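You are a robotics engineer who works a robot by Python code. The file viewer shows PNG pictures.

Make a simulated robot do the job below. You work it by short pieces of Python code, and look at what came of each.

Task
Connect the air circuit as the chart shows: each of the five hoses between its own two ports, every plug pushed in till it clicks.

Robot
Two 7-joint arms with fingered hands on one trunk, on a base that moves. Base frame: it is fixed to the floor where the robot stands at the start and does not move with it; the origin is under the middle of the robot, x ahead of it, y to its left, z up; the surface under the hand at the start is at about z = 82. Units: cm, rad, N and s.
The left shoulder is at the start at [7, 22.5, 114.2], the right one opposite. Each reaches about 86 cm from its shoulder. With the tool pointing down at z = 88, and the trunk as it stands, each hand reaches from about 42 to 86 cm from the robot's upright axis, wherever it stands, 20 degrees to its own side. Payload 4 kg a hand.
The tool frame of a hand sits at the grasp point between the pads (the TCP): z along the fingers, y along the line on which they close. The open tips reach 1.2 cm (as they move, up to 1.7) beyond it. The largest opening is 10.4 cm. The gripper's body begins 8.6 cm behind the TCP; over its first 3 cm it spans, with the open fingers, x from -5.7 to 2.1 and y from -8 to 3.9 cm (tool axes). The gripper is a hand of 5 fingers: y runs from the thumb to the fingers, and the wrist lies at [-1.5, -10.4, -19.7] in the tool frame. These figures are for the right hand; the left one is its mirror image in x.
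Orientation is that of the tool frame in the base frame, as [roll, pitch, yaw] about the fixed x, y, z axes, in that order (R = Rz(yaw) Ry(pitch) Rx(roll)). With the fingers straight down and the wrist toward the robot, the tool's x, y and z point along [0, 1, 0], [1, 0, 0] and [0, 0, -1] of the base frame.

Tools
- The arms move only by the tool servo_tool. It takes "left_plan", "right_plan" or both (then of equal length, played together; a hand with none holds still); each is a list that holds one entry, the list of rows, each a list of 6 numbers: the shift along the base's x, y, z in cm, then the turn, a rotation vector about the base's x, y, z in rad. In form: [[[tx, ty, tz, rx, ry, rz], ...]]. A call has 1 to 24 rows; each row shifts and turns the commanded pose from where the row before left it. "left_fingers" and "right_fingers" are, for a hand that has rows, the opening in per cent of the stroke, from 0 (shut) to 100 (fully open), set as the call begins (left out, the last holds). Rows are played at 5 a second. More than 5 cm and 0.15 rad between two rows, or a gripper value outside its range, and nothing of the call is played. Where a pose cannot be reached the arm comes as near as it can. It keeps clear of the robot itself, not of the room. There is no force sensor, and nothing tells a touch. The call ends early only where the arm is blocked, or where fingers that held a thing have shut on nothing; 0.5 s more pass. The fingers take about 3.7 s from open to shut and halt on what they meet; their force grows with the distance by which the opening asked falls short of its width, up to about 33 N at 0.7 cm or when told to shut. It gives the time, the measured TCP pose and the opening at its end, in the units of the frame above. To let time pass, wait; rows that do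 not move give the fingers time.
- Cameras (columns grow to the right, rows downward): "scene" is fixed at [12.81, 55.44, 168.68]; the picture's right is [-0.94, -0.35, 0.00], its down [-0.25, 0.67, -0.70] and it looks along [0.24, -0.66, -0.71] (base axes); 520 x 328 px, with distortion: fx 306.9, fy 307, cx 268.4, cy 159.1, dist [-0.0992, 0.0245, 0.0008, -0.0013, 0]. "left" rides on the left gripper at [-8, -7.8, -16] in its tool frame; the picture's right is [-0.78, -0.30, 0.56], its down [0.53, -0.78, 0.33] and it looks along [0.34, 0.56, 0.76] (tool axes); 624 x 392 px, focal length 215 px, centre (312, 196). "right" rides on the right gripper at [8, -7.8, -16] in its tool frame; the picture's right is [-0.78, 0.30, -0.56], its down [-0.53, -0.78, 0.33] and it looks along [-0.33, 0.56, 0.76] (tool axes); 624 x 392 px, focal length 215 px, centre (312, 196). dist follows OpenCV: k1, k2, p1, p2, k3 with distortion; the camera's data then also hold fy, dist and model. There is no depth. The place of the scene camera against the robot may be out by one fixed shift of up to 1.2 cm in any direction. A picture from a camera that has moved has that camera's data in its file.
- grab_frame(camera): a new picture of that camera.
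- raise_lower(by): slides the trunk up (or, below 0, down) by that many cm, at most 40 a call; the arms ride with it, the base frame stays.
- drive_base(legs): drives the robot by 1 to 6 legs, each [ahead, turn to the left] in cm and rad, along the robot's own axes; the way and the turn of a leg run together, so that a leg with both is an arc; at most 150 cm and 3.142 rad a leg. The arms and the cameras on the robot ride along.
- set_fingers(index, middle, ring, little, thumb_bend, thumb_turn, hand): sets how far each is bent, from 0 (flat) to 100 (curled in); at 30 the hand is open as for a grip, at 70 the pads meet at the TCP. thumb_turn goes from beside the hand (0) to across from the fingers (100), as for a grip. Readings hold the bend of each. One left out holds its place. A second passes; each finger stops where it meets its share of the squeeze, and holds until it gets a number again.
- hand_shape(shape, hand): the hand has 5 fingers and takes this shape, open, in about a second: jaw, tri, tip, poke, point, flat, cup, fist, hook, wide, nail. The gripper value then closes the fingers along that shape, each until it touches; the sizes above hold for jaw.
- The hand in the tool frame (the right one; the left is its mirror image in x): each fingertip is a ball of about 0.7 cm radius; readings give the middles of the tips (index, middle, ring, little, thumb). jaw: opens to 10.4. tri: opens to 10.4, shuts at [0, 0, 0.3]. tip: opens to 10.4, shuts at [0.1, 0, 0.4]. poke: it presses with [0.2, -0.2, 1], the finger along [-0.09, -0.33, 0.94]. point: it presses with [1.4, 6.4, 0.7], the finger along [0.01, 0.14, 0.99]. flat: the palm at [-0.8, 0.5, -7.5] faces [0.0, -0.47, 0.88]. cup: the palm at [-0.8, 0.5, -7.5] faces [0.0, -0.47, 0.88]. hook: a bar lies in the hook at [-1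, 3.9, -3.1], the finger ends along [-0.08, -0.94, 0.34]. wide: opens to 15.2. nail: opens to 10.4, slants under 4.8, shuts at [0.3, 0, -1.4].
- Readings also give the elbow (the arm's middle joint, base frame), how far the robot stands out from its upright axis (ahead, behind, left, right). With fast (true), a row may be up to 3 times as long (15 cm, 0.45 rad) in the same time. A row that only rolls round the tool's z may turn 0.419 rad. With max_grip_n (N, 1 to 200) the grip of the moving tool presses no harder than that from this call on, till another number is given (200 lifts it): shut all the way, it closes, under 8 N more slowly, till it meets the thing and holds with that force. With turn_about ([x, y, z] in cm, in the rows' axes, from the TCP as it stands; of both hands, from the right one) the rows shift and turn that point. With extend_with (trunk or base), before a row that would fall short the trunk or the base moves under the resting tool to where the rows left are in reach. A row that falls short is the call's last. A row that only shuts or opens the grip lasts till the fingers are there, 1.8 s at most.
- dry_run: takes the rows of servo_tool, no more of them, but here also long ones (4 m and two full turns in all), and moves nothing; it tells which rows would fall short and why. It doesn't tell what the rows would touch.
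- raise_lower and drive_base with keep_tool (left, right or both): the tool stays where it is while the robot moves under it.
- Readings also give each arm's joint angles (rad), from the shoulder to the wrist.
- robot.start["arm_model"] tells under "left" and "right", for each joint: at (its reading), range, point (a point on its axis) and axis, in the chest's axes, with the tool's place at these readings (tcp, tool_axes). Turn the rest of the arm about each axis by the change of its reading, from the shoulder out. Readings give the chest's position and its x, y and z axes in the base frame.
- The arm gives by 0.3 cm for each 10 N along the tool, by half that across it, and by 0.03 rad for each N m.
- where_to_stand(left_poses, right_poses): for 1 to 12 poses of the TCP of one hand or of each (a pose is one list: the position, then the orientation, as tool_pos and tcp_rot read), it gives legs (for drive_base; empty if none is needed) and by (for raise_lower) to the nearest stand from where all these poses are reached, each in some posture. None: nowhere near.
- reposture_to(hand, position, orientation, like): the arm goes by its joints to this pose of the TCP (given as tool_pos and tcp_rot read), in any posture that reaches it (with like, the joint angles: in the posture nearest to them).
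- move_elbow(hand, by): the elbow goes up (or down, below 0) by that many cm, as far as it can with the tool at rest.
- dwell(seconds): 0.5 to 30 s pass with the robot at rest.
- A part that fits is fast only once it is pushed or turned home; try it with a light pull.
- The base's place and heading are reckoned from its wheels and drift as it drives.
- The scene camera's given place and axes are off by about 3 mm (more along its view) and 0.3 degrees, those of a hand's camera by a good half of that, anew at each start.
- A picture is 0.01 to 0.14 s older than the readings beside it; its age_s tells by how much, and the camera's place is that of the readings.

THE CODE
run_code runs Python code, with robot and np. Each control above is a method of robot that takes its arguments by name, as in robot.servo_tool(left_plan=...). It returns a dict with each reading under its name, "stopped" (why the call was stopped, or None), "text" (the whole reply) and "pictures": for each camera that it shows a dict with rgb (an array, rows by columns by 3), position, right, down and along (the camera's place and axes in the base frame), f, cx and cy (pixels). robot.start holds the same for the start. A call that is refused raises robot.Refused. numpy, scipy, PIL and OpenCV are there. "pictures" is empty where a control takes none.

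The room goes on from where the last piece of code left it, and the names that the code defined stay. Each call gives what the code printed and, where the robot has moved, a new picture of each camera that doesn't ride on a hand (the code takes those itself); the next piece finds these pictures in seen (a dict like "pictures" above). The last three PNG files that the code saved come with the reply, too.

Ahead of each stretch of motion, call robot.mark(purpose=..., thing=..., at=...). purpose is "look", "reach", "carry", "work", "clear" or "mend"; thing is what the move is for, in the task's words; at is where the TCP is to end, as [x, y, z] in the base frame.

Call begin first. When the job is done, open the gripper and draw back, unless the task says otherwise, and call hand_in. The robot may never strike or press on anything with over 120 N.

Request:
begin()

```text
The code runs in /workdir/runs/start0.
time_s: 0.0
left_tool_pos: [61.09, -3.55, 107.5]
left_tcp_rot: [-3.142, 0.0, 1.571]
left_gripper_width: 10.36
left_shape: jaw
left_bend: [30.0, 30.0, 30.0, 30.0, 30.0, 97.0]
left_fingertips: [[-0.61, 5.8, 0.32], [1.1, 5.87, 0.4], [2.78, 6.07, -0.03], [4.32, 5.72, -1.86], [-0.01, -5.88, 0.14]]
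left_joint angles: [1.276, -0.11, -0.681, 1.396, 0.33, -1.948, 0.75]
left_elbow: [38.82, 17.44, 106.32]
right_tool_pos: [40.43, -45.75, 111.38]
right_tcp_rot: [-3.139, 0.0, 1.571]
right_gripper_width: 10.36
right_shape: jaw
right_bend: [30.0, 30.0, 30.0, 30.0, 30.0, 97.0]
right_fingertips: [[0.54, 5.8, 0.31], [-1.1, 5.96, 0.33], [-2.81, 5.95, 0.01], [-4.27, 5.72, -1.89], [-0.02, -5.85, 0.18]]
right_joint angles: [0.155, 1.377, 0.607, 2.007, 1.461, -1.742, 0.326]
right_elbow: [9.39, -55.2, 109.43]
trunk travel left (down, up): [-63.7, 30.3]
robot x, y, heading: [-0.34, 0.15, -0.002]
stands out: [68.6, 27.0, 30.8, 61.8]
chest position: [0.07, 0.01, 114.2]
chest axes: [[1.0, 0.0, -0.0002], [0.0, 1.0, 0.0002], [0.0002, -0.0002, 1.0]]
at 0 s; pictures: scene
```

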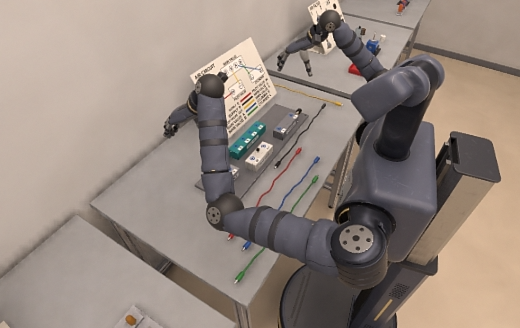

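```python
from PIL import Image
import cv2, json
print(robot.start.keys())
print(robot.start['arm_model'])
P={}
for c in ['scene','left','right']:
    r=robot.grab_frame(camera=c)
    p=r['pictures'][c]; P[c]=p
    print(c,{k:v for k,v in p.items() if k!='rgb'})
    im=Image.fromarray(p['rgb']); im=im.resize((im.width*3,im.height*3),Image.LANCZOS); im.save(f'{c}.png')
```

```text
dict_keys(['stopped', 'text', 'time_s', 'left_tool_pos', 'left_tcp_rot', 'left_gripper_width', 'left_shape', 'left_bend', 'left_fingertips', 'left_joint angles', 'left_elbow', 'right_tool_pos', 'right_tcp_rot', 'right_gripper_width', 'right_shape', 'right_bend', 'right_fingertips', 'right_joint angles', 'right_elbow', 'trunk travel left (down, up)', 'robot x, y, heading', 'stands out', 'chest position', 'chest axes', 'pictures', 'arm_model'])
{'left': {'at': [1.27584, -0.10961, -0.67998, 1.39696, 0.33004, -1.94744, 0.75084], 'range': [[-1.15192, 2.96706], [-0.40143, 2.56563], [-2.56563, 2.56563], [0.03491, 2.51327], [-2.86234, 2.86234], [-2.00713, 2.00713], [-3.00197, 3.00197]], 'point': [[6.98, 15.53, 0.0], [6.98, 22.53, 0.0], [16.4, 21.44, -2.86], [38.69, 17.66, -8.0], [43.7, 11.37, -1.86], [50.5, -2.0, 12.95], [53.8, -2.0, 8.56]], 'axis': [[0.0, -1.0, 0.0002], [0.2906, 0.0002, 0.9568], [-0.9511, 0.1095, 0.2888], [-0.2642, -0.7731, -0.5767], [-0.3223, 0.6343, -0.7027], [-0.5445, -0.7315, -0.4105], [-0.6016, -0.0006, 0.7988]], 'slides': [False, False, False, False, False, False, False], 'tcp': [60.94, -3.49, -6.78], 'tool_axes': [[-0.0007, 1.0, 0.0002], [1.0, 0.0007, -0.0003], [-0.0003, 0.0002, -1.0]]}, 'right': {'at': [0.15603, 1.37741, 0.60755, 2.0073, 1.46102, -1.74131, 0.32585], 'range': [[-1.15192, 2.96706], [-0.40143, 2.56563], [-2.56563, 2.56563], [0.03491, 2.51327], [-2.86234, 2.86234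], [-2.00713, 2.00713], [-3.00197, 3.00197]], 'point': [[6.98, -15.47, 0.01], [6.98, -22.47, 0.01], [7.28, -32.19, -1.86], [9.41, -55.08, -4.88], [16.46, -53.82, 2.27], [30.03, -47.17, 16.97], [33.34, -47.17, 12.58]], 'axis': [[0.0, -1.0, 0.0002], [-0.9878, 0.0, -0.1555], [0.0299, -0.9814, -0.1896], [-0.6892, -0.1576, 0.7072], [0.6434, 0.3157, 0.6974], [0.2557, -0.9473, 0.1929], [0.6019, -0.0001, -0.7985]], 'slides': [False, False, False, False, False, False, False], 'tcp': [40.47, -45.67, -2.75], 'tool_axes': [[-0.0001, 1.0, -0.0002], [1.0, 0.0001, 0.0002], [0.0002, -0.0002, -1.0]]}}
scene {'position': array([ 12.81,  55.44, 168.68]), 'right': array([-0.938 , -0.3466,  0.    ]), 'down': array([-0.2459,  0.6655, -0.7047]), 'along': array([ 0.2442, -0.661 , -0.7095]), 'f': 306.9, 'cx': 268.4, 'cy': 159.1, 'fy': 307.0, 'dist': array([-0.0992,  0.0245,  0.0008, -0.0013,  0.    ]), 'model': 'radial', 'age_s': 0.139}
left {'position': array([ 53.26, -11.31, 123.48]), 'right': array([-0.2956, -0.7757, -0.5577]), 'down': array([-0.7771,  0.5348, -0.3319]), 'along': array([ 0.5557,  0.3353, -0.7608]), 'f': 214.9, 'cx': 312.0, 'cy': 196.0, 'age_s': 0.128}
right {'position': array([ 32.76, -37.7 , 127.56]), 'right': array([ 0.296 , -0.7756,  0.5574]), 'down': array([-0.7757, -0.5358, -0.3335]), 'along': array([ 0.5574, -0.3337, -0.7603]), 'f': 214.9, 'cx': 312.0, 'cy': 196.0, 'age_s': 0.126}
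at 0 s; pictures: scene.png, left.png, right.png
```

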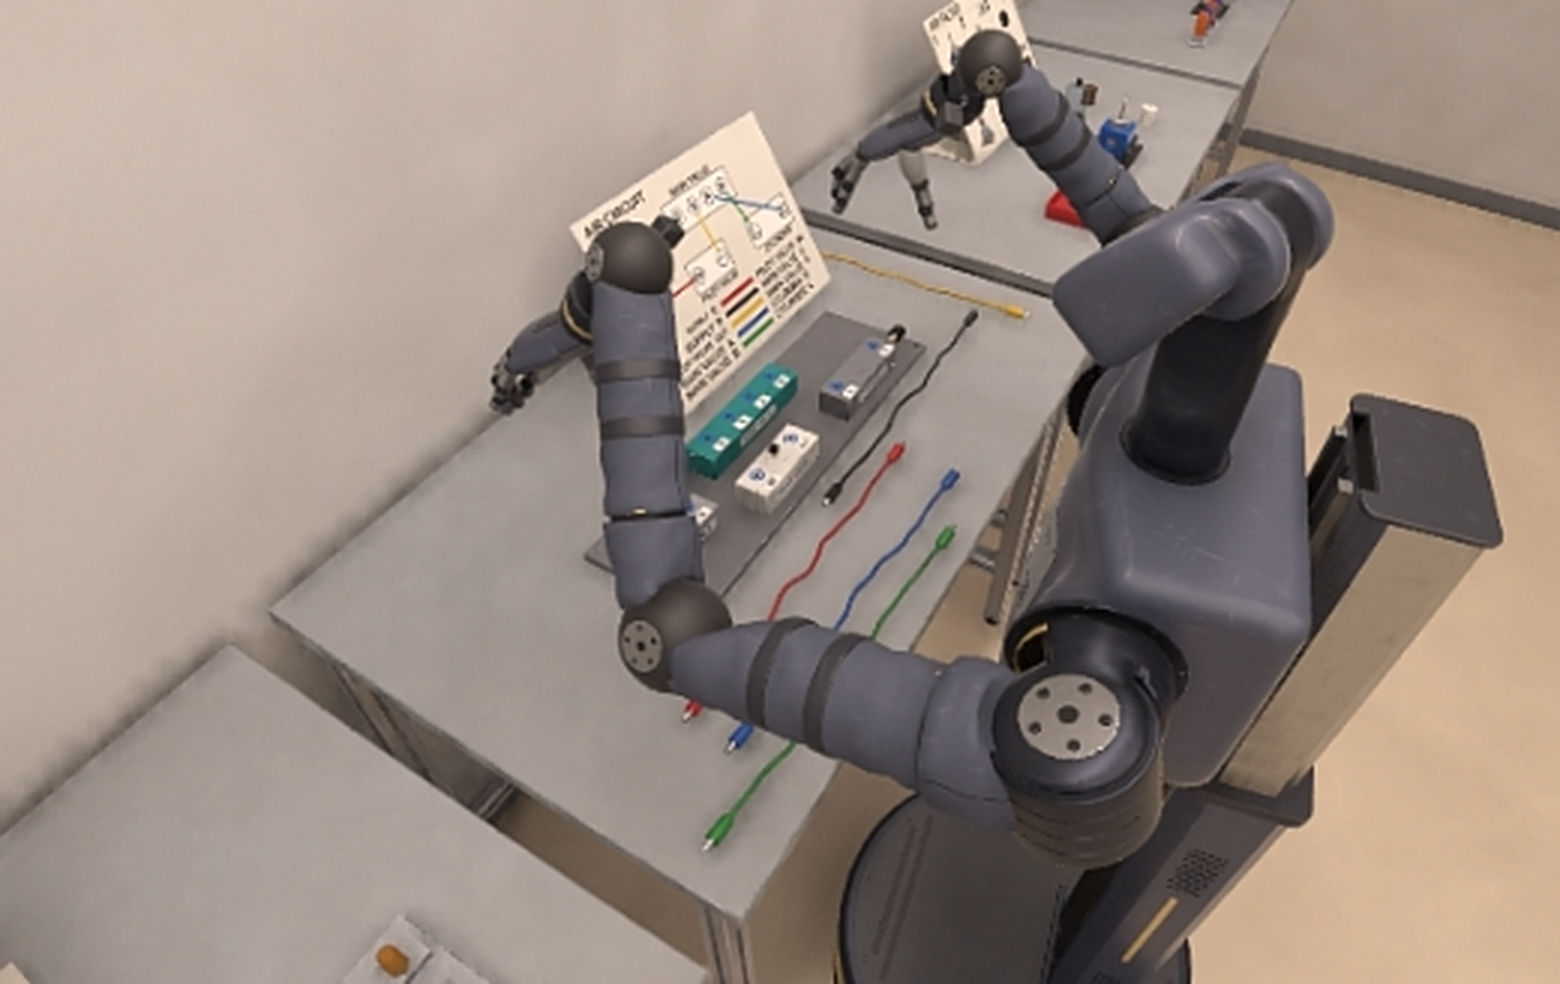

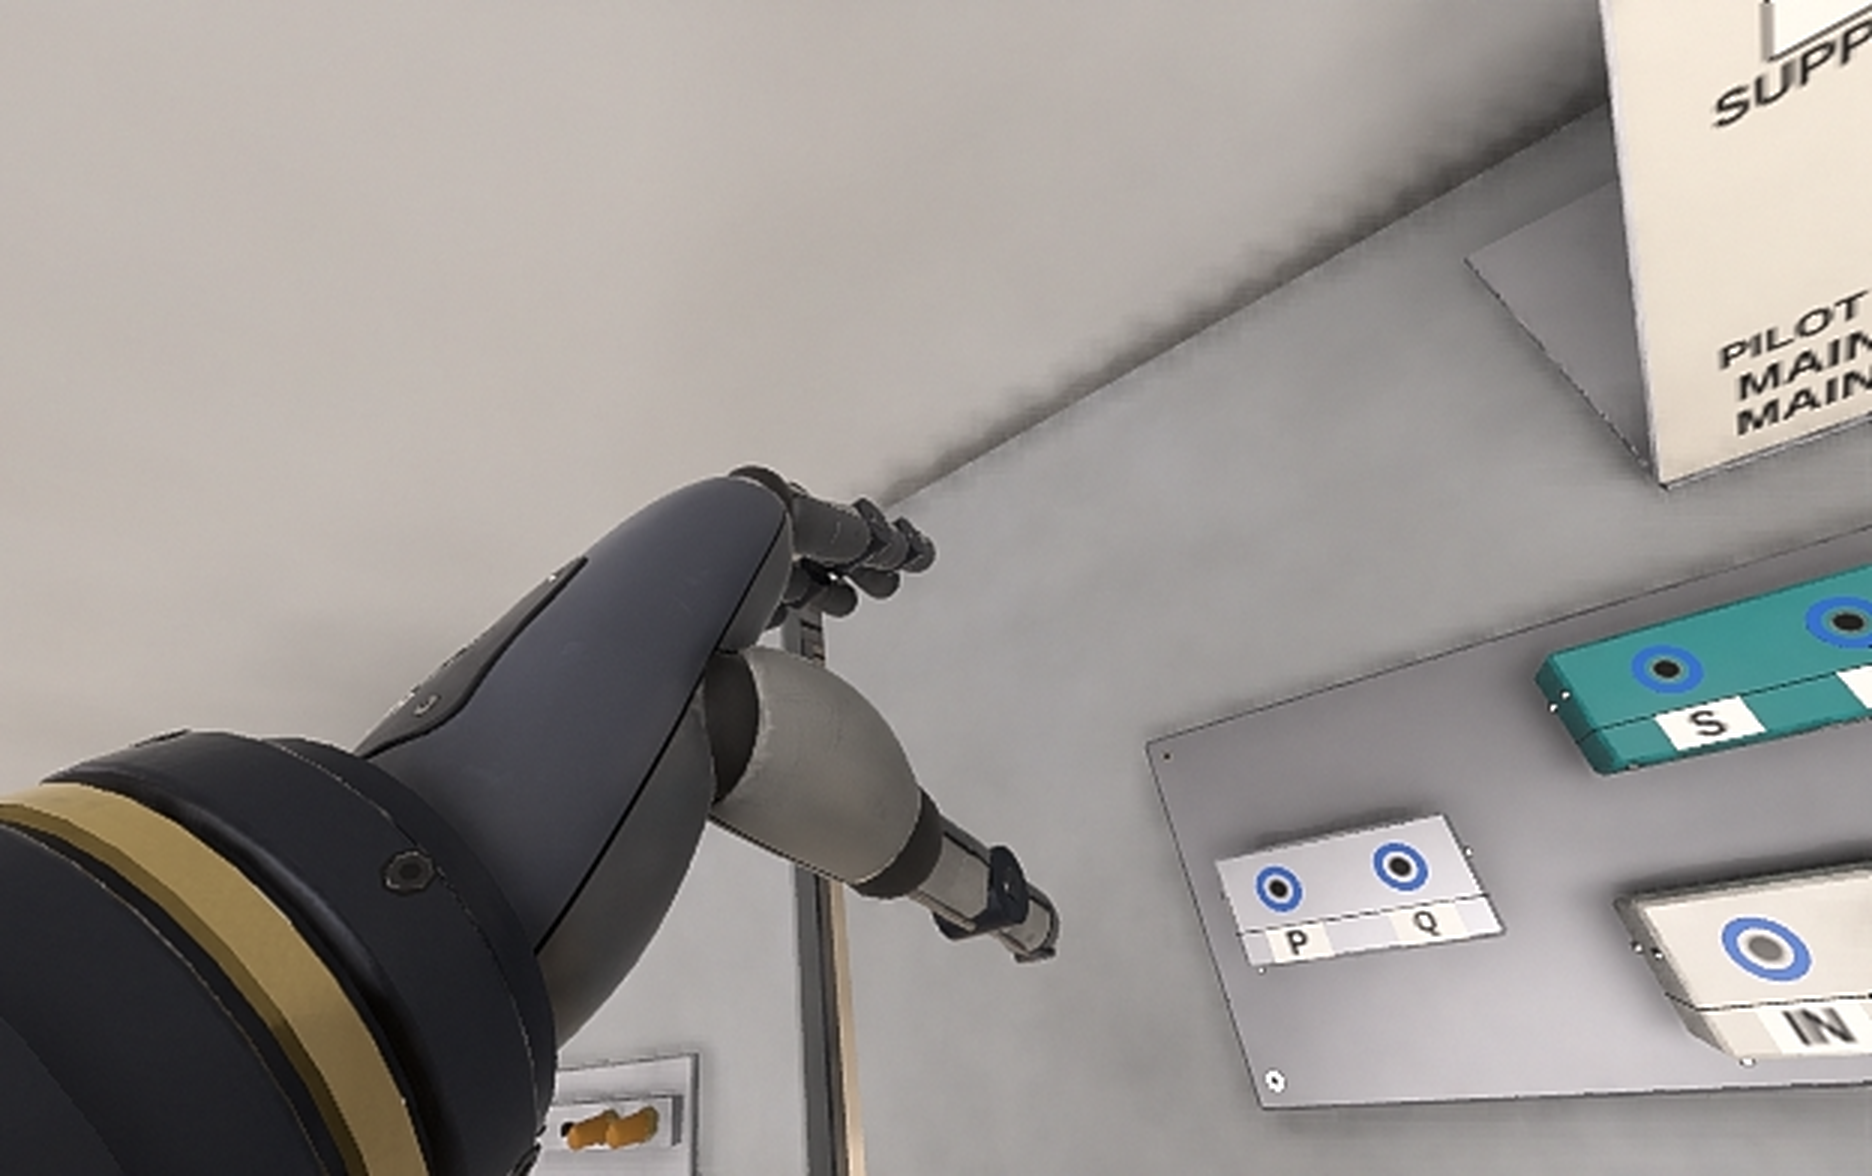

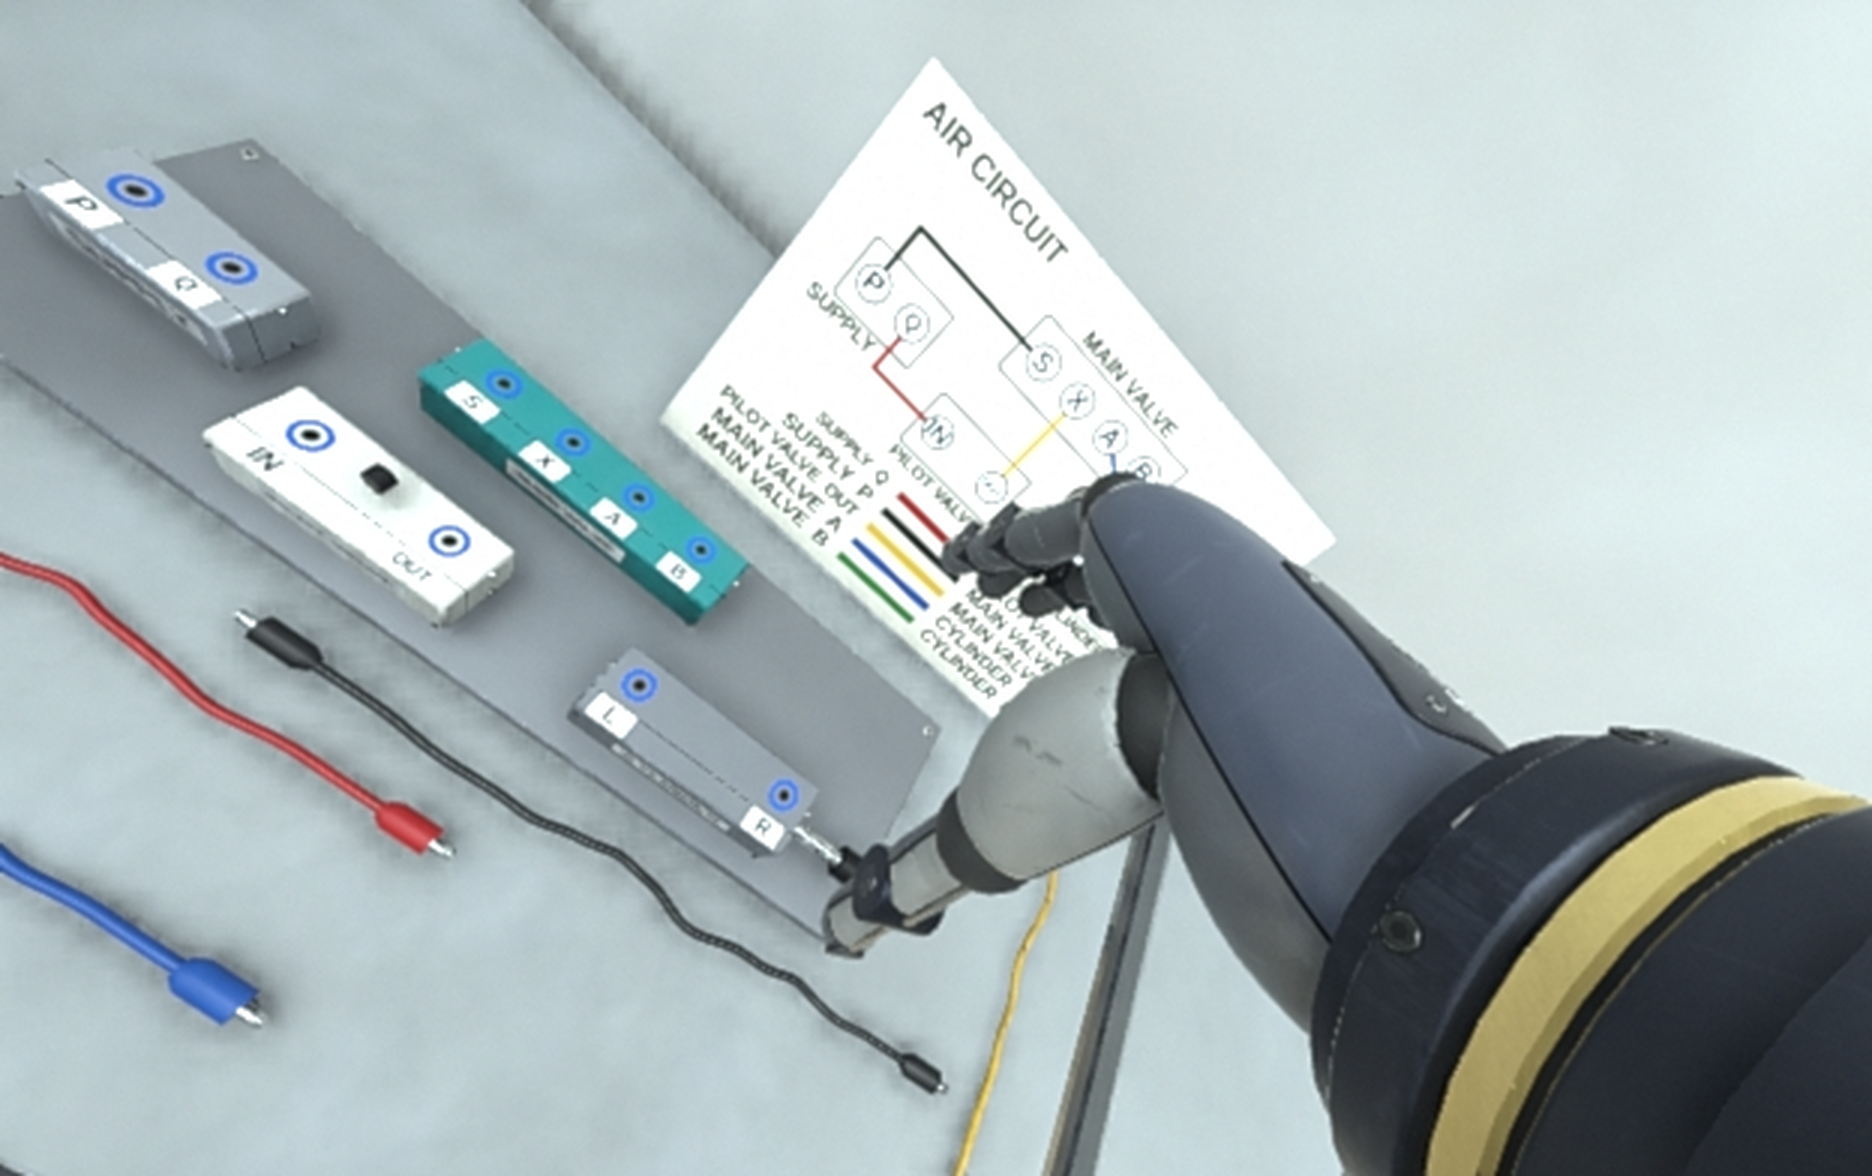

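```python
from scipy.spatial.transform import Rotation as Rot
from scipy.optimize import least_squares
np.set_printoptions(precision=3,suppress=True,linewidth=160)
def ray(p,u,v):
    if 'dist' in p:
        K=np.array([[p['f'],0,p['cx']],[0,p.get('fy',p['f']),p['cy']],[0,0,1]])
        x,y=cv2.undistortPoints(np.array([[[u,v]]],float),K,np.array(p['dist']))[0,0]
    else:
        x=(u-p['cx'])/p['f']; y=(v-p['cy'])/p['f']
    d=np.array(p['along'])+x*np.array(p['right'])+y*np.array(p['down'])
    return np.array(p['position'],float), d/np.linalg.norm(d)
def proj(p,X):
    X=np.atleast_2d(np.array(X,float))-p['position']
    z=X@p['along']; x=X@p['right']/z; y=X@p['down']/z
    if 'dist' in p:
        k1,k2,p1,p2,k3=p['dist']; r2=x*x+y*y; f=1+k1*r2+k2*r2**2+k3*r2**3
        x,y=x*f+2*p1*x*y+p2*(r2+2*x*x), y*f+p1*(r2+2*y*y)+2*p2*x*y
    return np.squeeze(np.stack([p['cx']+p['f']*x,p['cy']+p.get('fy',p['f'])*y],-1))
def onz(p,u,v,z):
    o,d=ray(p,u,v); return o+d*(z-o[2])/d[2]
def tri(obs):
    A=np.zeros((3,3));b=np.zeros(3)
    for p,u,v in obs:
        o,d=ray(p,u,v); M=np.eye(3)-np.outer(d,d); A+=M; b+=M@o
    X=np.linalg.solve(A,b)
    return X,[np.round(proj(p,X)-[u,v],1) for p,u,v in obs]
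def crop(p,x0,y0,x1,y1,s,name,grid=10,pts=None):
    a=p['rgb'][y0:y1,x0:x1]
    a=cv2.resize(a,None,fx=s,fy=s,interpolation=cv2.INTER_CUBIC).copy()
    if grid:
        for x in range((x0//grid+1)*grid,x1,grid):
            X=int((x-x0+.5)*s); cv2.line(a,(X,0),(X,8),(255,0,0),1); cv2.putText(a,str(x),(X-12,20),0,0.4,(255,0,0),1)
        for y in range((y0//grid+1)*grid,y1,grid):
            Y=int((y-y0+.5)*s); cv2.line(a,(0,Y),(8,Y),(255,0,0),1); cv2.putText(a,str(y),(10,Y+4),0,0.4,(255,0,0),1)
    if pts is not None:
        for u,v in np.atleast_2d(pts):
            cv2.circle(a,(int((u-x0+.5)*s),int((v-y0+.5)*s)),2,(255,0,255),-1)
    Image.fromarray(a).save(name)
P0=dict(P)
def s3(u,v): return ((u+.5)/3-.5,(v+.5)/3-.5)
for n,l,r in [('P',(1278,888),(135,190)),('Q',(1400,866),(231,267)),('S',(1666,668),(504,384)),('X',(1848,622),(573,441)),('IN',(1766,948),(310,435))]:
    print(n,tri([(P['left'],*s3(*l)),(P['right'],*s3(*r))]))
crop(P['scene'],180,30,290,150,10,'a.png')
crop(P['scene'],190,70,350,290,6,'b.png')
crop(P['right'],210,60,420,250,6,'c.png',grid=20)
```

```text
P (array([54.541, -6.143, 86.788]), [array([ 0.1, -1. ]), array([-1.2, -0.2])])
Q (array([ 53.627, -11.164,  86.885]), [array([ 0.1, -1. ]), array([-1.1, -0. ])])
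S (array([ 56.563, -23.53 ,  86.943]), [array([ 0. , -0.9]), array([-0.6,  0.1])])
X (array([ 55.647, -28.433,  87.128]), [array([ 0.1, -1.3]), array([-0.7,  0.2])])
IN (array([ 47.734, -19.402,  86.982]), [array([-0. , -1.6]), array([-1.3,  0.1])])
at 0 s; pictures: a.png, b.png, c.png
```

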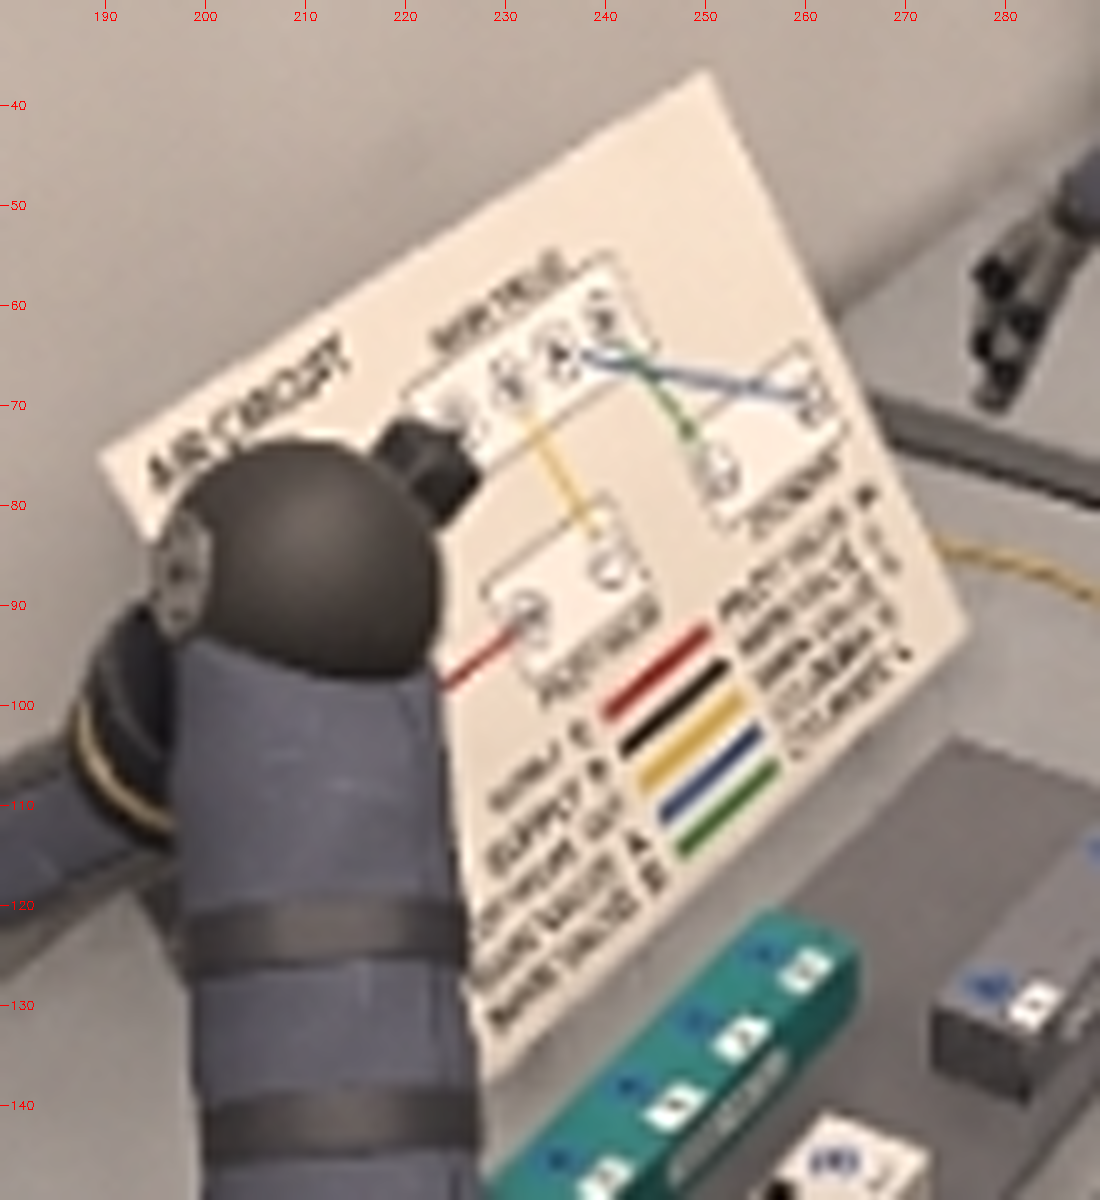

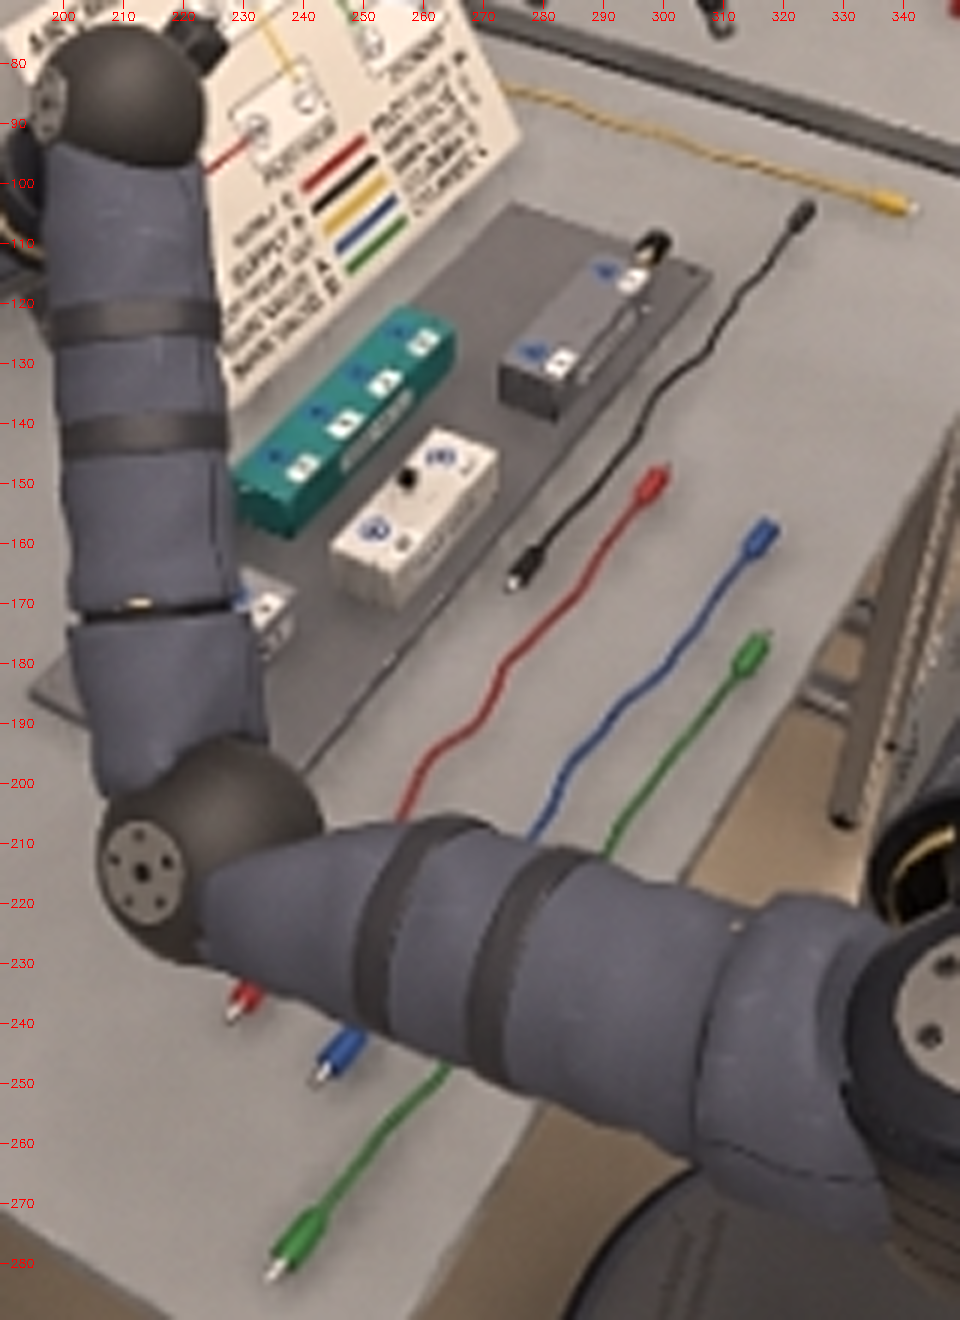

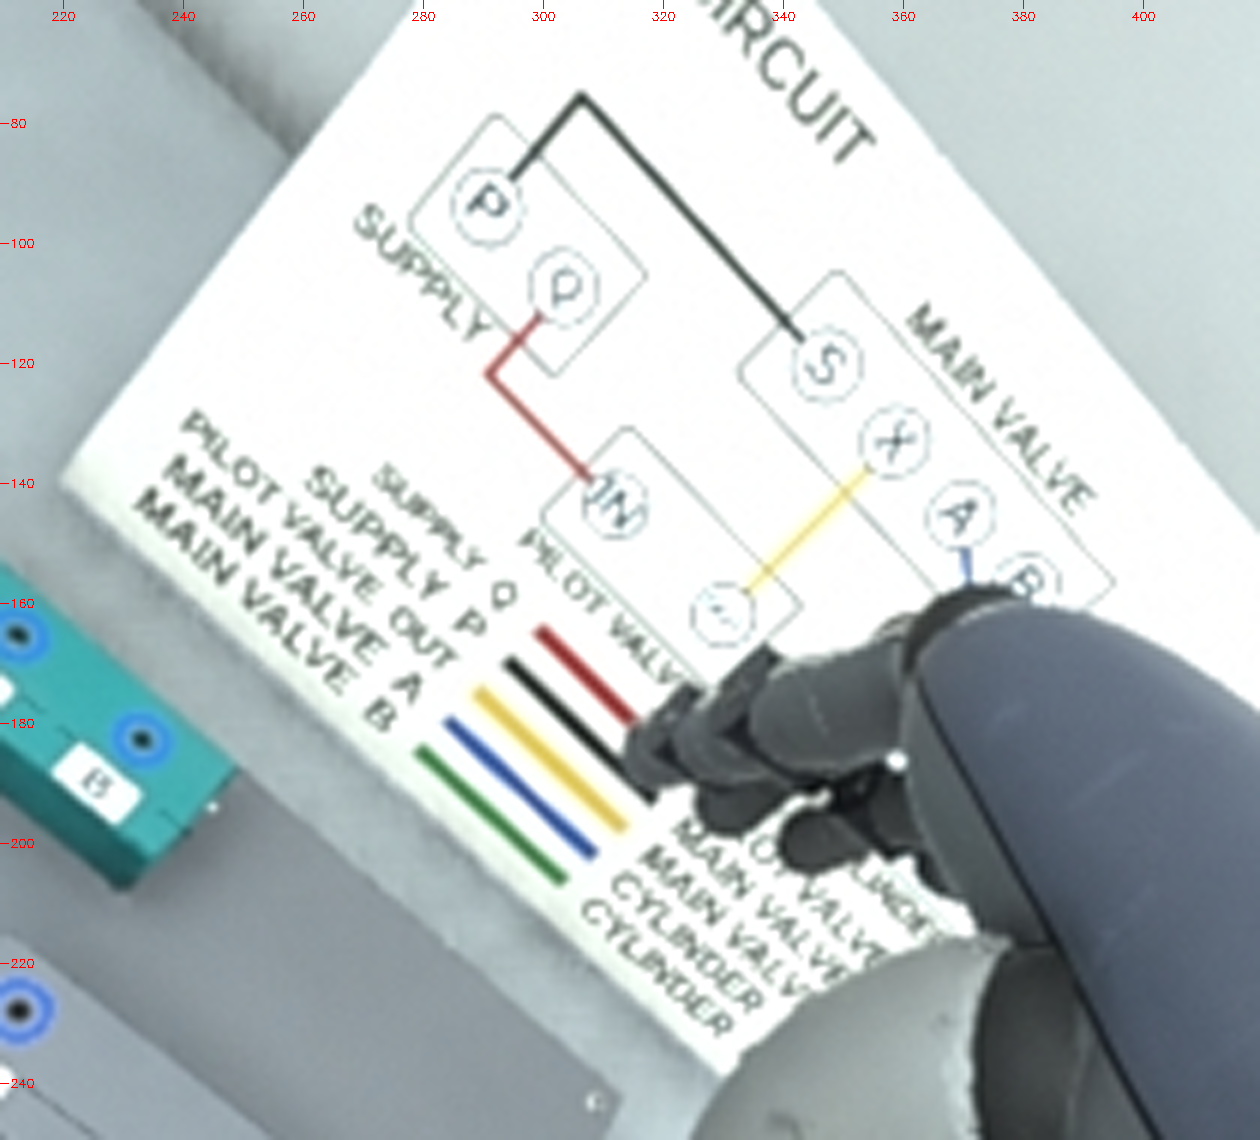

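```python
R_=P0['right'];S_=P0['scene'];L_=P0['left']
rp={'P':(135,190),'Q':(231,267),'S':(504,384),'X':(573,441),'A':(638,497),'B':(701,549),'IN':(310,435),'OUT':(449,540),'L':(639,685),'R':(784,795)}
for k,v in rp.items():
    X=onz(R_,*s3(*v),86.9); print(k,X,proj(S_,X))
print('button',onz(R_,*s3(376,474),88))
print('plugs right cam')
for n,pts in {'blackL':[(237,615),(255,626),(318,661)],'blackR':[(945,1090),(936,1084),(903,1060)],'redR':[(453,855),(432,841),(380,812)],'blueR':[(264,1022),(240,1007),(177,972)]}.items():
    X=[onz(R_,*s3(*q),82.9) for q in pts]; print(n,*X,np.linalg.norm(X[0]-X[1]),np.linalg.norm(X[1]-X[2]),proj(S_,X[0]))
print('plugs scene')
def b6(u,v): return (190+(u+.5)/6-.5,70+(v+.5)/6-.5)
for n,pts in {'blackL':[(510,590),(538,550)],'blackR':[(812,200),(793,230)],'redR':[(668,465),(640,503)],'blueR':[(778,520),(748,558)],'greenR':[(768,632),(738,678)],'redL':[(228,1020),(255,985)],'blueL':[(316,1082),(358,1030)],'greenL':[(268,1279),(322,1210)],'yel':[(918,209),(870,200)]}.items():
    X=[onz(S_,*b6(*q),82.9) for q in pts]; print(n,*X)
print('chart')
def a10(u,v): return (180+(u+.5)/10-.5,30+(v+.5)/10-.5)
print(tri([(S_,*a10(98,457)),(R_,*s3(934,58))]))
print(tri([(S_,*a10(708,70)),(R_,*s3(1336,541))]))
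print(tri([(L_,*s3(1665,488)),(R_,*s3(660,420))]))
print(onz(S_,*a10(972,628),82.5))
print('table',[onz(S_,*s3(*q),82) for q in [(270,610),(740,918),(1060,300),(810,225)]])
print('board',[onz(R_,*s3(*q),83) for q in [(252,139),(942,728),(0,355),(820,935)]],[onz(L_,*s3(*q),83) for q in [(1148,744),(1262,1107)]])
print('yellow',[onz(R_,*s3(*q),82.3) for q in [(1052,875),(1020,960),(960,1170)]],onz(S_,*b6(505,90),82.3))
crop(R_,40,300,100,350,16,'a.png')
crop(R_,65,190,165,300,10,'b.png')
crop(L_,520,190,624,350,7,'c.png')
```

```text
P [54.577 -6.316 86.9  ] [218.489 176.692]
Q [ 53.719 -11.252  86.9  ] [226.684 167.821]
S [ 56.685 -23.565  86.9  ] [233.498 144.564]
X [ 55.905 -28.447  86.9  ] [240.342 137.357]
A [ 54.982 -33.41   86.9  ] [247.256 130.46 ]
B [ 54.182 -38.413  86.9  ] [253.616 123.777]
IN [ 47.884 -19.457  86.9  ] [250.056 156.884]
OUT [ 46.548 -27.363  86.9  ] [260.927 144.461]
L [ 44.379 -39.794  86.9  ] [276.485 126.915]
R [ 42.498 -50.756  86.9  ] [288.626 113.145]
button [ 47.378 -23.129  88.   ]
plugs right cam
blackL [ 39.39  -21.934  82.9  ] [ 39.276 -22.824  82.9  ] [ 39.012 -25.933  82.9  ] 0.8982106154781898 3.119855063641997 [273.282 165.372]
blackR [ 30.92  -71.208  82.9  ] [ 31.064 -70.359  82.9  ] [ 31.683 -67.272  82.9  ] 0.8604999651347618 3.148794006400432 [323.386 101.267]
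redR [ 33.273 -36.767  82.9  ] [ 33.512 -35.533  82.9  ] [ 33.857 -32.729  82.9  ] 1.2566721870971431 2.8249829710245797 [299.239 144.729]
blueR [ 24.987 -34.39   82.9  ] [ 25.25  -33.248  82.9  ] [ 25.784 -30.449  82.9  ] 1.171720672325886 2.849530296847544 [317.343 153.326]
plugs scene
blackL [ 38.463 -20.834  82.9  ] [ 37.941 -24.836  82.9  ]
blackR [ 29.896 -70.091  82.9  ] [ 30.407 -65.476  82.9  ]
redR [ 32.219 -35.626  82.9  ] [ 32.952 -31.374  82.9  ]
blueR [ 23.86  -33.014  82.9  ] [ 24.871 -28.889  82.9  ]
greenR [ 22.087 -23.032  82.9  ] [ 22.907 -18.709  82.9  ]
redL [42.009 13.414 82.9  ] [41.567 11.    82.9  ]
blueL [36.252 15.081 82.9  ] [35.397 11.565 82.9  ]
greenL [34.252 25.393 82.9  ] [33.226 21.307 82.9  ]
yel [ 21.548 -71.965  82.9  ] [ 25.461 -71.8    82.9  ]
chart
(array([ 78.375, -33.336, 108.571]), [array([-0.3, -0.9]), array([-1.6,  1.4])])
(array([ 69.09 , -72.793, 109.451]), [array([ 0.1, -0.8]), array([-2. ,  0.3])])
(array([ 63.999, -30.665,  82.286]), [array([ 0.1, -1.4]), array([-0.8,  0.3])])
[ 55.049 -71.161  82.5  ]
table [array([95.09 , 17.681, 82.   ]), array([28.684, 29.846, 82.   ]), array([ 17.437, -79.33 ,  82.   ]), array([ 64.807, -87.373,  82.   ])]
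board [array([63.972, -3.303, 83.   ]), array([ 53.883, -62.203,  83.   ]), array([45.327, -7.324, 83.   ]), array([ 36.502, -58.279,  83.   ])] [array([64.027, -3.001, 83.   ]), array([46.526,  0.258, 83.   ])]
yellow [array([ 47.65 , -77.416,  82.3  ]), array([ 40.426, -75.837,  82.3  ]), array([ 27.06 , -74.406,  82.3  ])] [ 59.067 -77.94   82.3  ]
at 0 s; pictures: a.png, b.png, c.png
```

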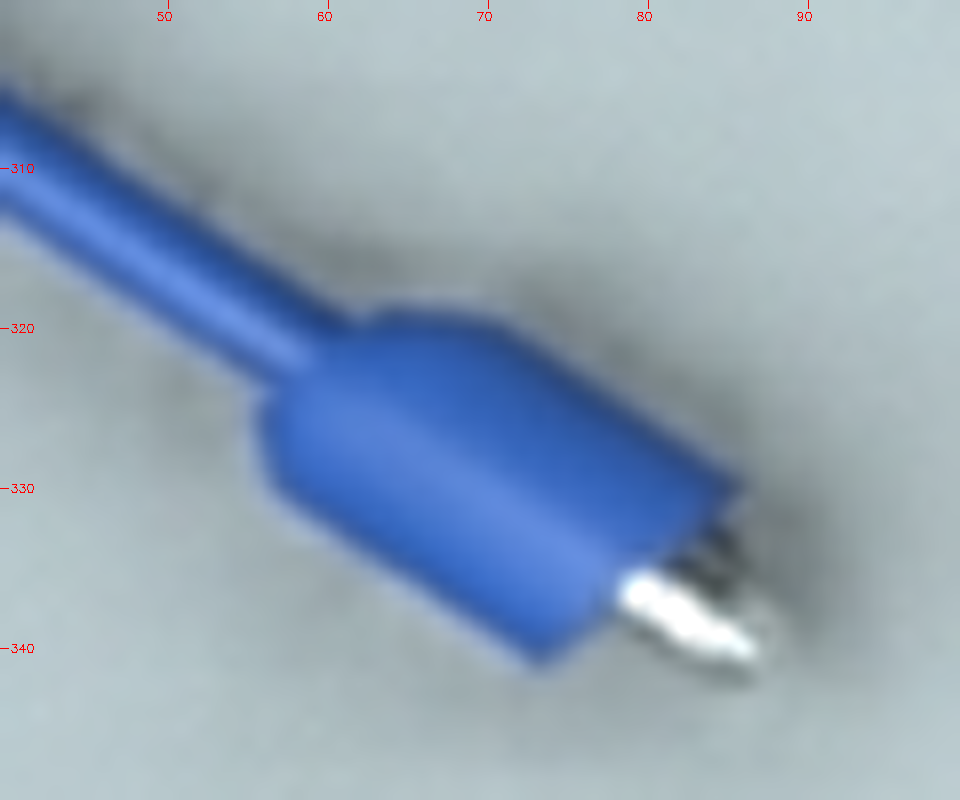

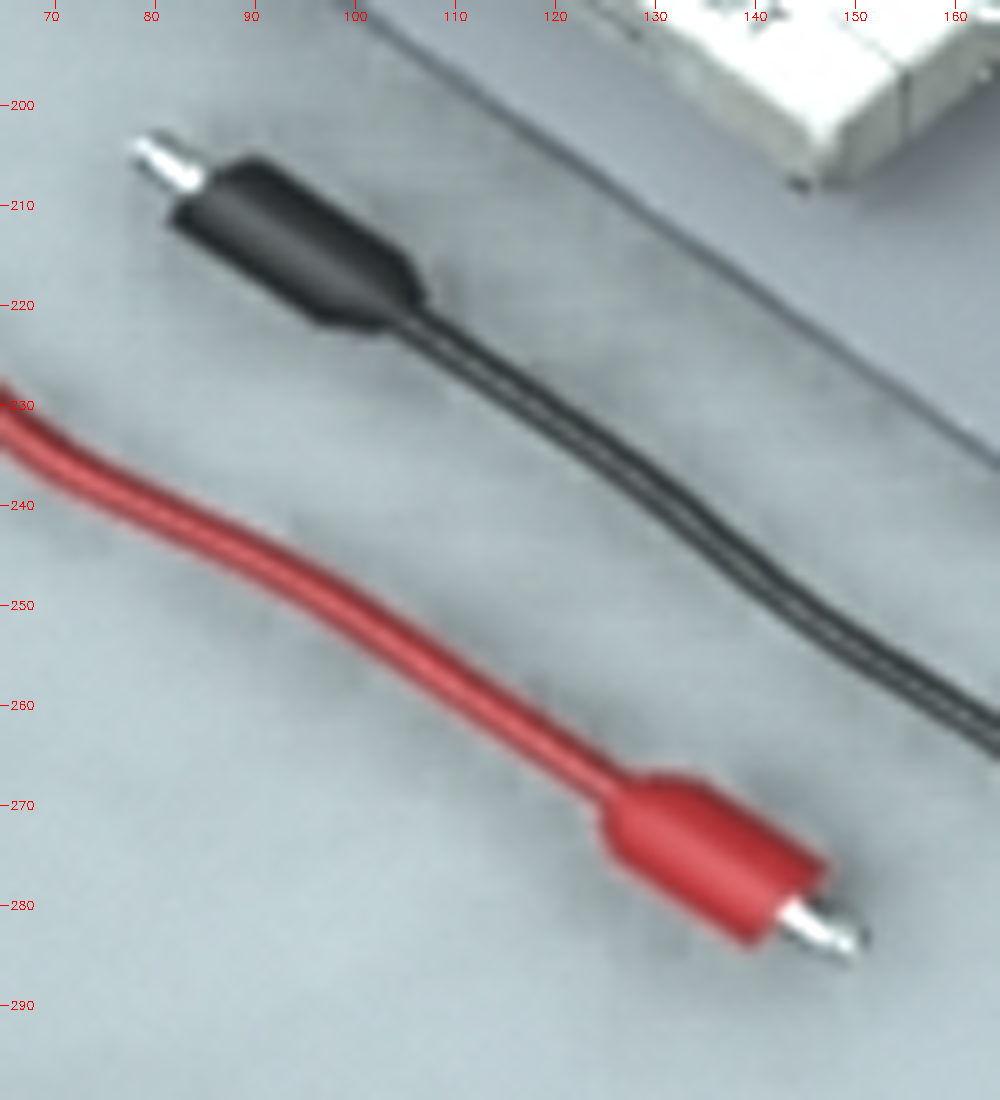

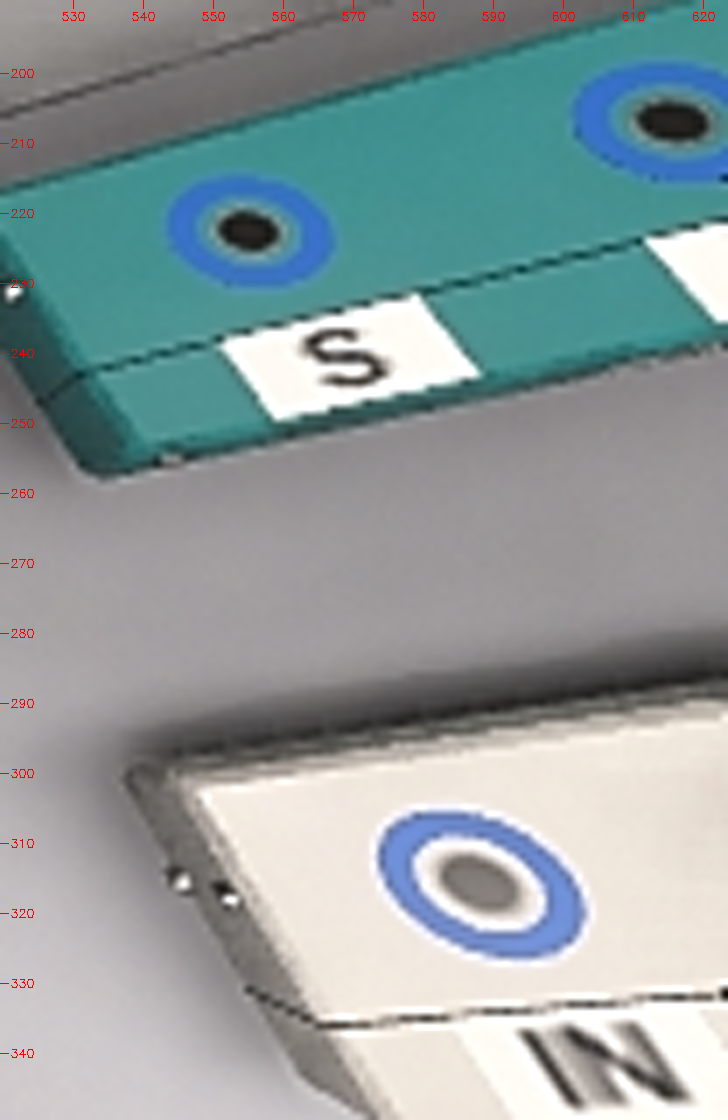

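```python
AM=robot.start['arm_model']
def rv(a): return Rot.from_rotvec(a).as_matrix()
def fk(hand,q):
    m=AM[hand]; R=np.eye(3); t=np.zeros(3); pts=[]
    for i in range(7):
        p=np.array(m['point'][i]); a=np.array(m['axis'][i]); a=a/np.linalg.norm(a)
        pts.append(R@p+t)
        th=q[i]-m['at'][i]; K=np.array([[0,-a[2],a[1]],[a[2],0,-a[0]],[-a[1],a[0],0]])
        Ri=np.eye(3)+np.sin(th)*K+(1-np.cos(th))*K@K
        t=R@(p-Ri@p)+t; R=R@Ri
    return R@np.array(m['tcp'])+t, R@np.array(m['tool_axes']).T, np.array(pts)
D=np.deg2rad
def Rz(a): return rv([0,0,a])
R0=np.array([[0,1,0],[1,0,0],[0,0,-1.]]).T
def sg(hand): return 1 if hand=='right' else -1
def Rpick(hand,pin_deg,alpha=55,roll=0):
    s=sg(hand); a=np.array([np.cos(D(pin_deg)),np.sin(D(pin_deg)),0]); dn=np.array([0,0,-1.])
    z=a*np.cos(D(alpha))+dn*np.sin(D(alpha)); x=s*(a*np.sin(D(alpha))-dn*np.cos(D(alpha)))
    R=np.stack([x,np.cross(z,x),z],1)
    return rv(-s*a*D(roll))@R
def Rins(hand,h_deg,alpha=55):
    s=sg(hand); h=np.array([np.cos(D(h_deg)),np.sin(D(h_deg)),0]); dn=np.array([0,0,-1.])
    z=dn*np.cos(D(alpha))+h*np.sin(D(alpha)); x=s*(dn*np.sin(D(alpha))-h*np.cos(D(alpha)))
    return np.stack([x,np.cross(z,x),z],1)
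def ik(hand,pos,R,q0,base=(0,0,0),zc=114.2,wc=0.05):
    Rb=Rz(base[2]); p=Rb.T@(np.array(pos)-[base[0],base[1],zc]); Rr=Rb.T@R
    rg=np.array(AM[hand]['range']); mid=rg.mean(1); hw=(rg[:,1]-rg[:,0])/2
    def f(q):
        t,Rq,_=fk(hand,q)
        return np.r_[t-p,20*Rot.from_matrix(Rq@Rr.T).as_rotvec(),wc*((q-mid)/hw)**3*4]
    s=least_squares(f,np.clip(q0,rg[:,0]+.06,rg[:,1]-.06),bounds=(rg[:,0]+.05,rg[:,1]-.05),max_nfev=60)
    t,Rq,pts=fk(hand,s.x)
    return s.x,np.linalg.norm(s.fun[:6]),pts@Rb.T+[base[0],base[1],zc]
qR=np.array(AM['right']['at']);qL=np.array(AM['left']['at'])
print(Rpick('right',90,55,10))
ports={k:onz(R_,*s3(*v),86.9) for k,v in rp.items()}
plugs={'blackL':(39.2,-24,85),'blackR':(31.3,-69,-101),'redR':(33.7,-34,-98),'blueR':(25.5,-32,-101),'greenR':(23.6,-22,-101),'redL':(42.6,10,80),'blueL':(36.8,11.5,77),'greenL':(34.7,22,76),'yelN':(25,-73,180)}
for base,zc in [((0,0,0),114.2),((0,0,0),134),((-4,-20,D(-10)),130)]:
    print('base',base,zc)
    for k,(x,y,d) in plugs.items():
        q,e,pts=ik('right',[x,y,83.2],Rpick('right',d),qR+np.array([0,0,0,0,0,0,-D((d-90)%360 if abs(d-90)>30 else 0)*0.8]),base,zc); print(k,round(e,2),q.round(2),pts[3].round(0),pts[5].round(0))
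    for k in ['P','S','B','IN','R']:
        q,e,pts=ik('right',ports[k]+[0,0,1.6],Rins('right',-10),qR,base,zc); print(k,round(e,2),q.round(2),pts[3].round(0),pts[5].round(0))
print('edge',[onz(S_,*b6(*q),82) for q in [(410,1318),(545,1100),(680,880),(850,640),(958,430)]])
```

```text
[[-0.1    0.985  0.142]
 [ 0.819 -0.     0.574]
 [ 0.565  0.174 -0.807]]
base (0, 0, 0) 114.2
blackL 0.0 [-0.41  0.72  0.23  2.33  0.98 -1.03  0.62] [ -1. -45.  91.] [ 28. -36.  98.]
blackR 0.0 [ 1.39  1.33 -1.86  1.26  1.25 -1.87 -2.79] [ 16. -54. 112.] [ 44. -59.  98.]
redR 0.0 [ 1.61  0.82 -2.13  1.84  1.86 -1.81 -1.8 ] [ 31. -45. 114.] [ 46. -23.  98.]
blueR 0.0 [ 1.53  0.92 -2.08  2.12  1.84 -1.76 -1.54] [ 28. -48. 112.] [ 38. -22.  98.]
greenR 0.0 [ 1.46  0.62 -2.01  2.12  1.97 -1.64 -1.28] [ 35. -40. 110.] [ 36. -12.  98.]
redL 0.0 [ 0.45  0.21 -1.09  2.09 -0.04 -1.44  1.59] [ 22. -27.  85.] [30. -1. 98.]
blueL 0.0 [ 0.17  0.06 -1.07  2.17 -0.33 -1.52  1.46] [ 14. -23.  82.] [24.  2. 98.]
greenL 0.0 [ 0.3  -0.18 -1.28  1.88 -0.42 -1.58  1.67] [ 17. -15.  84.] [22. 12. 98.]
yelN 4.19 [ 1.3   1.12 -2.52  0.21  2.59 -1.96 -2.46] [ 21. -52. 109.] [ 35. -78. 101.]
P 0.0 [ 0.67  0.65 -1.    2.13  0.28 -0.96 -0.43] [ 25. -41.  94.] [ 38. -14. 101.]
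S 0.0 [ 0.51  1.1  -0.75  2.06  0.79 -0.54 -0.79] [ 16. -51. 101.] [ 40. -31. 101.]
B 0.0 [-0.08  0.89  0.21  1.9   1.46 -0.86 -1.74] [  7. -48.  94.] [ 37. -46. 101.]
IN 0.0 [ 0.23  1.12 -0.62  2.37  0.43 -0.68 -0.5 ] [ 12. -52. 100.] [ 31. -27. 101.]
R 0.0 [-0.34  0.68  0.83  1.82  1.68 -1.31 -2.12] [ -0. -44.  90.] [ 26. -58. 101.]
base (0, 0, 0) 134
blackL 0.01 [-0.21  0.96 -0.56  1.79  0.68 -0.23  0.88] [  5. -49. 114.] [ 28. -36.  98.]
blackR 0.01 [ 0.82  0.88 -1.61  0.54  1.26 -1.49 -2.92] [ 23. -47. 118.] [ 44. -59.  98.]
redR 0.0 [ 1.04  0.63 -1.93  1.34  1.53 -1.66 -1.96] [ 31. -40. 119.] [ 46. -23.  98.]
blueR 0.0 [ 0.95  0.73 -1.91  1.61  1.48 -1.61 -1.73] [ 28. -43. 119.] [ 38. -22.  98.]
greenR 0.0 [ 0.95  0.5  -1.94  1.61  1.56 -1.59 -1.51] [ 31. -37. 116.] [ 36. -12.  98.]
redL 0.0 [ 0.18  0.18 -1.05  1.59 -0.32 -0.83  1.65] [ 14. -27. 102.] [30. -1. 98.]
blueL 0.0 [ 0.04  0.15 -1.08  1.66 -0.52 -0.91  1.75] [  9. -26. 101.] [24.  2. 98.]
greenL 0.0 [ 0.15 -0.1  -1.28  1.38 -0.63 -1.03  1.96] [ 12. -17. 102.] [22. 12. 98.]
yelN 8.56 [ 0.64  0.95 -0.38  0.13  1.03 -1.67 -2.45] [ 20. -49. 119.] [ 33. -74. 105.]
P 0.0 [ 0.32  0.5  -0.97  1.67 -0.1  -0.47 -0.43] [ 17. -37. 106.] [ 38. -14. 101.]
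S 0.0 [ 0.34  0.86 -0.92  1.61  0.49 -0.13 -0.8 ] [ 16. -47. 113.] [ 40. -31. 101.]
B 0.0 [-0.06  0.53  0.15  1.45  1.52 -0.82 -2.39] [  7. -39. 106.] [ 37. -46. 101.]
IN 0.0 [ 0.09  0.89 -0.86  1.88 -0.28 -0.27 -0.15] [ 10. -47. 112.] [ 31. -27. 101.]
R 0.0 [-0.23  0.48  0.64  1.37  1.62 -1.23 -2.67] [  2. -39. 106.] [ 26. -58. 101.]
base (-4, -20, np.float64(-0.17453292519943295)) 130
blackL 0.0 [ 0.23  0.42 -0.95  1.78  0.2  -0.74  1.17] [  5. -57. 100.] [ 28. -36.  98.]
blackR 0.0 [ 1.17  0.62 -1.95  1.08  1.47 -1.73 -2.36] [ 21. -65. 118.] [ 44. -59.  98.]
redR 0.0 [ 1.09 -0.11 -1.93  0.85  1.69 -1.85 -1.91] [ 28. -43. 114.] [ 46. -23.  98.]
blueR 0.0 [ 1.08  0.   -1.96  1.22  1.76 -1.73 -1.6 ] [ 28. -47. 114.] [ 38. -22.  98.]
greenR 0.0 [ 0.96 -0.25 -1.87  0.99  1.71 -1.8  -1.54] [ 26. -38. 112.] [ 36. -12.  98.]
redL 3.65 [ 0.63 -0.35 -1.57  0.98 -0.15 -0.77  2.03] [ 19. -33. 106.] [29. -5. 98.]
blueL 3.71 [ 0.49 -0.35 -1.57  1.09 -0.3  -0.89  2.07] [ 15. -33. 103.] [24. -3. 98.]
greenL 11.78 [ 0.42 -0.35 -1.57  1.1  -0.4  -0.74  2.13] [ 13. -32. 102.] [21. -3. 97.]
yelN 0.02 [ 0.92  0.67 -1.3   0.29  1.81 -1.87 -2.02] [ 17. -66. 114.] [ 38. -83.  99.]
P 0.0 [ 0.77 -0.15 -1.44  1.1  -0.16 -0.6  -0.09] [ 22. -40. 107.] [ 38. -14. 101.]
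S 0.0 [ 0.68  0.25 -1.21  1.4   0.15 -0.47 -0.53] [ 18. -53. 105.] [ 40. -31. 101.]
B 0.0 [ 0.55  0.58 -1.01  1.57  0.65 -0.36 -1.04] [ 12. -63. 106.] [ 37. -46. 101.]
IN 0.0 [ 0.5   0.26 -1.22  1.66 -0.12 -0.66 -0.4 ] [ 14. -53. 102.] [ 31. -27. 101.]
R 0.01 [ 0.3   1.05 -0.94  1.83  1.08 -0.11 -1.38] [  0. -72. 113.] [ 26. -58. 101.]
edge [array([27.4 , 24.46, 82.  ]), array([25.083, 11.519, 82.   ]), array([22.307, -3.881, 82.   ]), array([ 17.127, -24.989,  82.   ]), array([ 14.034, -47.323,  82.   ])]
at 0 s; pictures: none, as the robot has not moved
```

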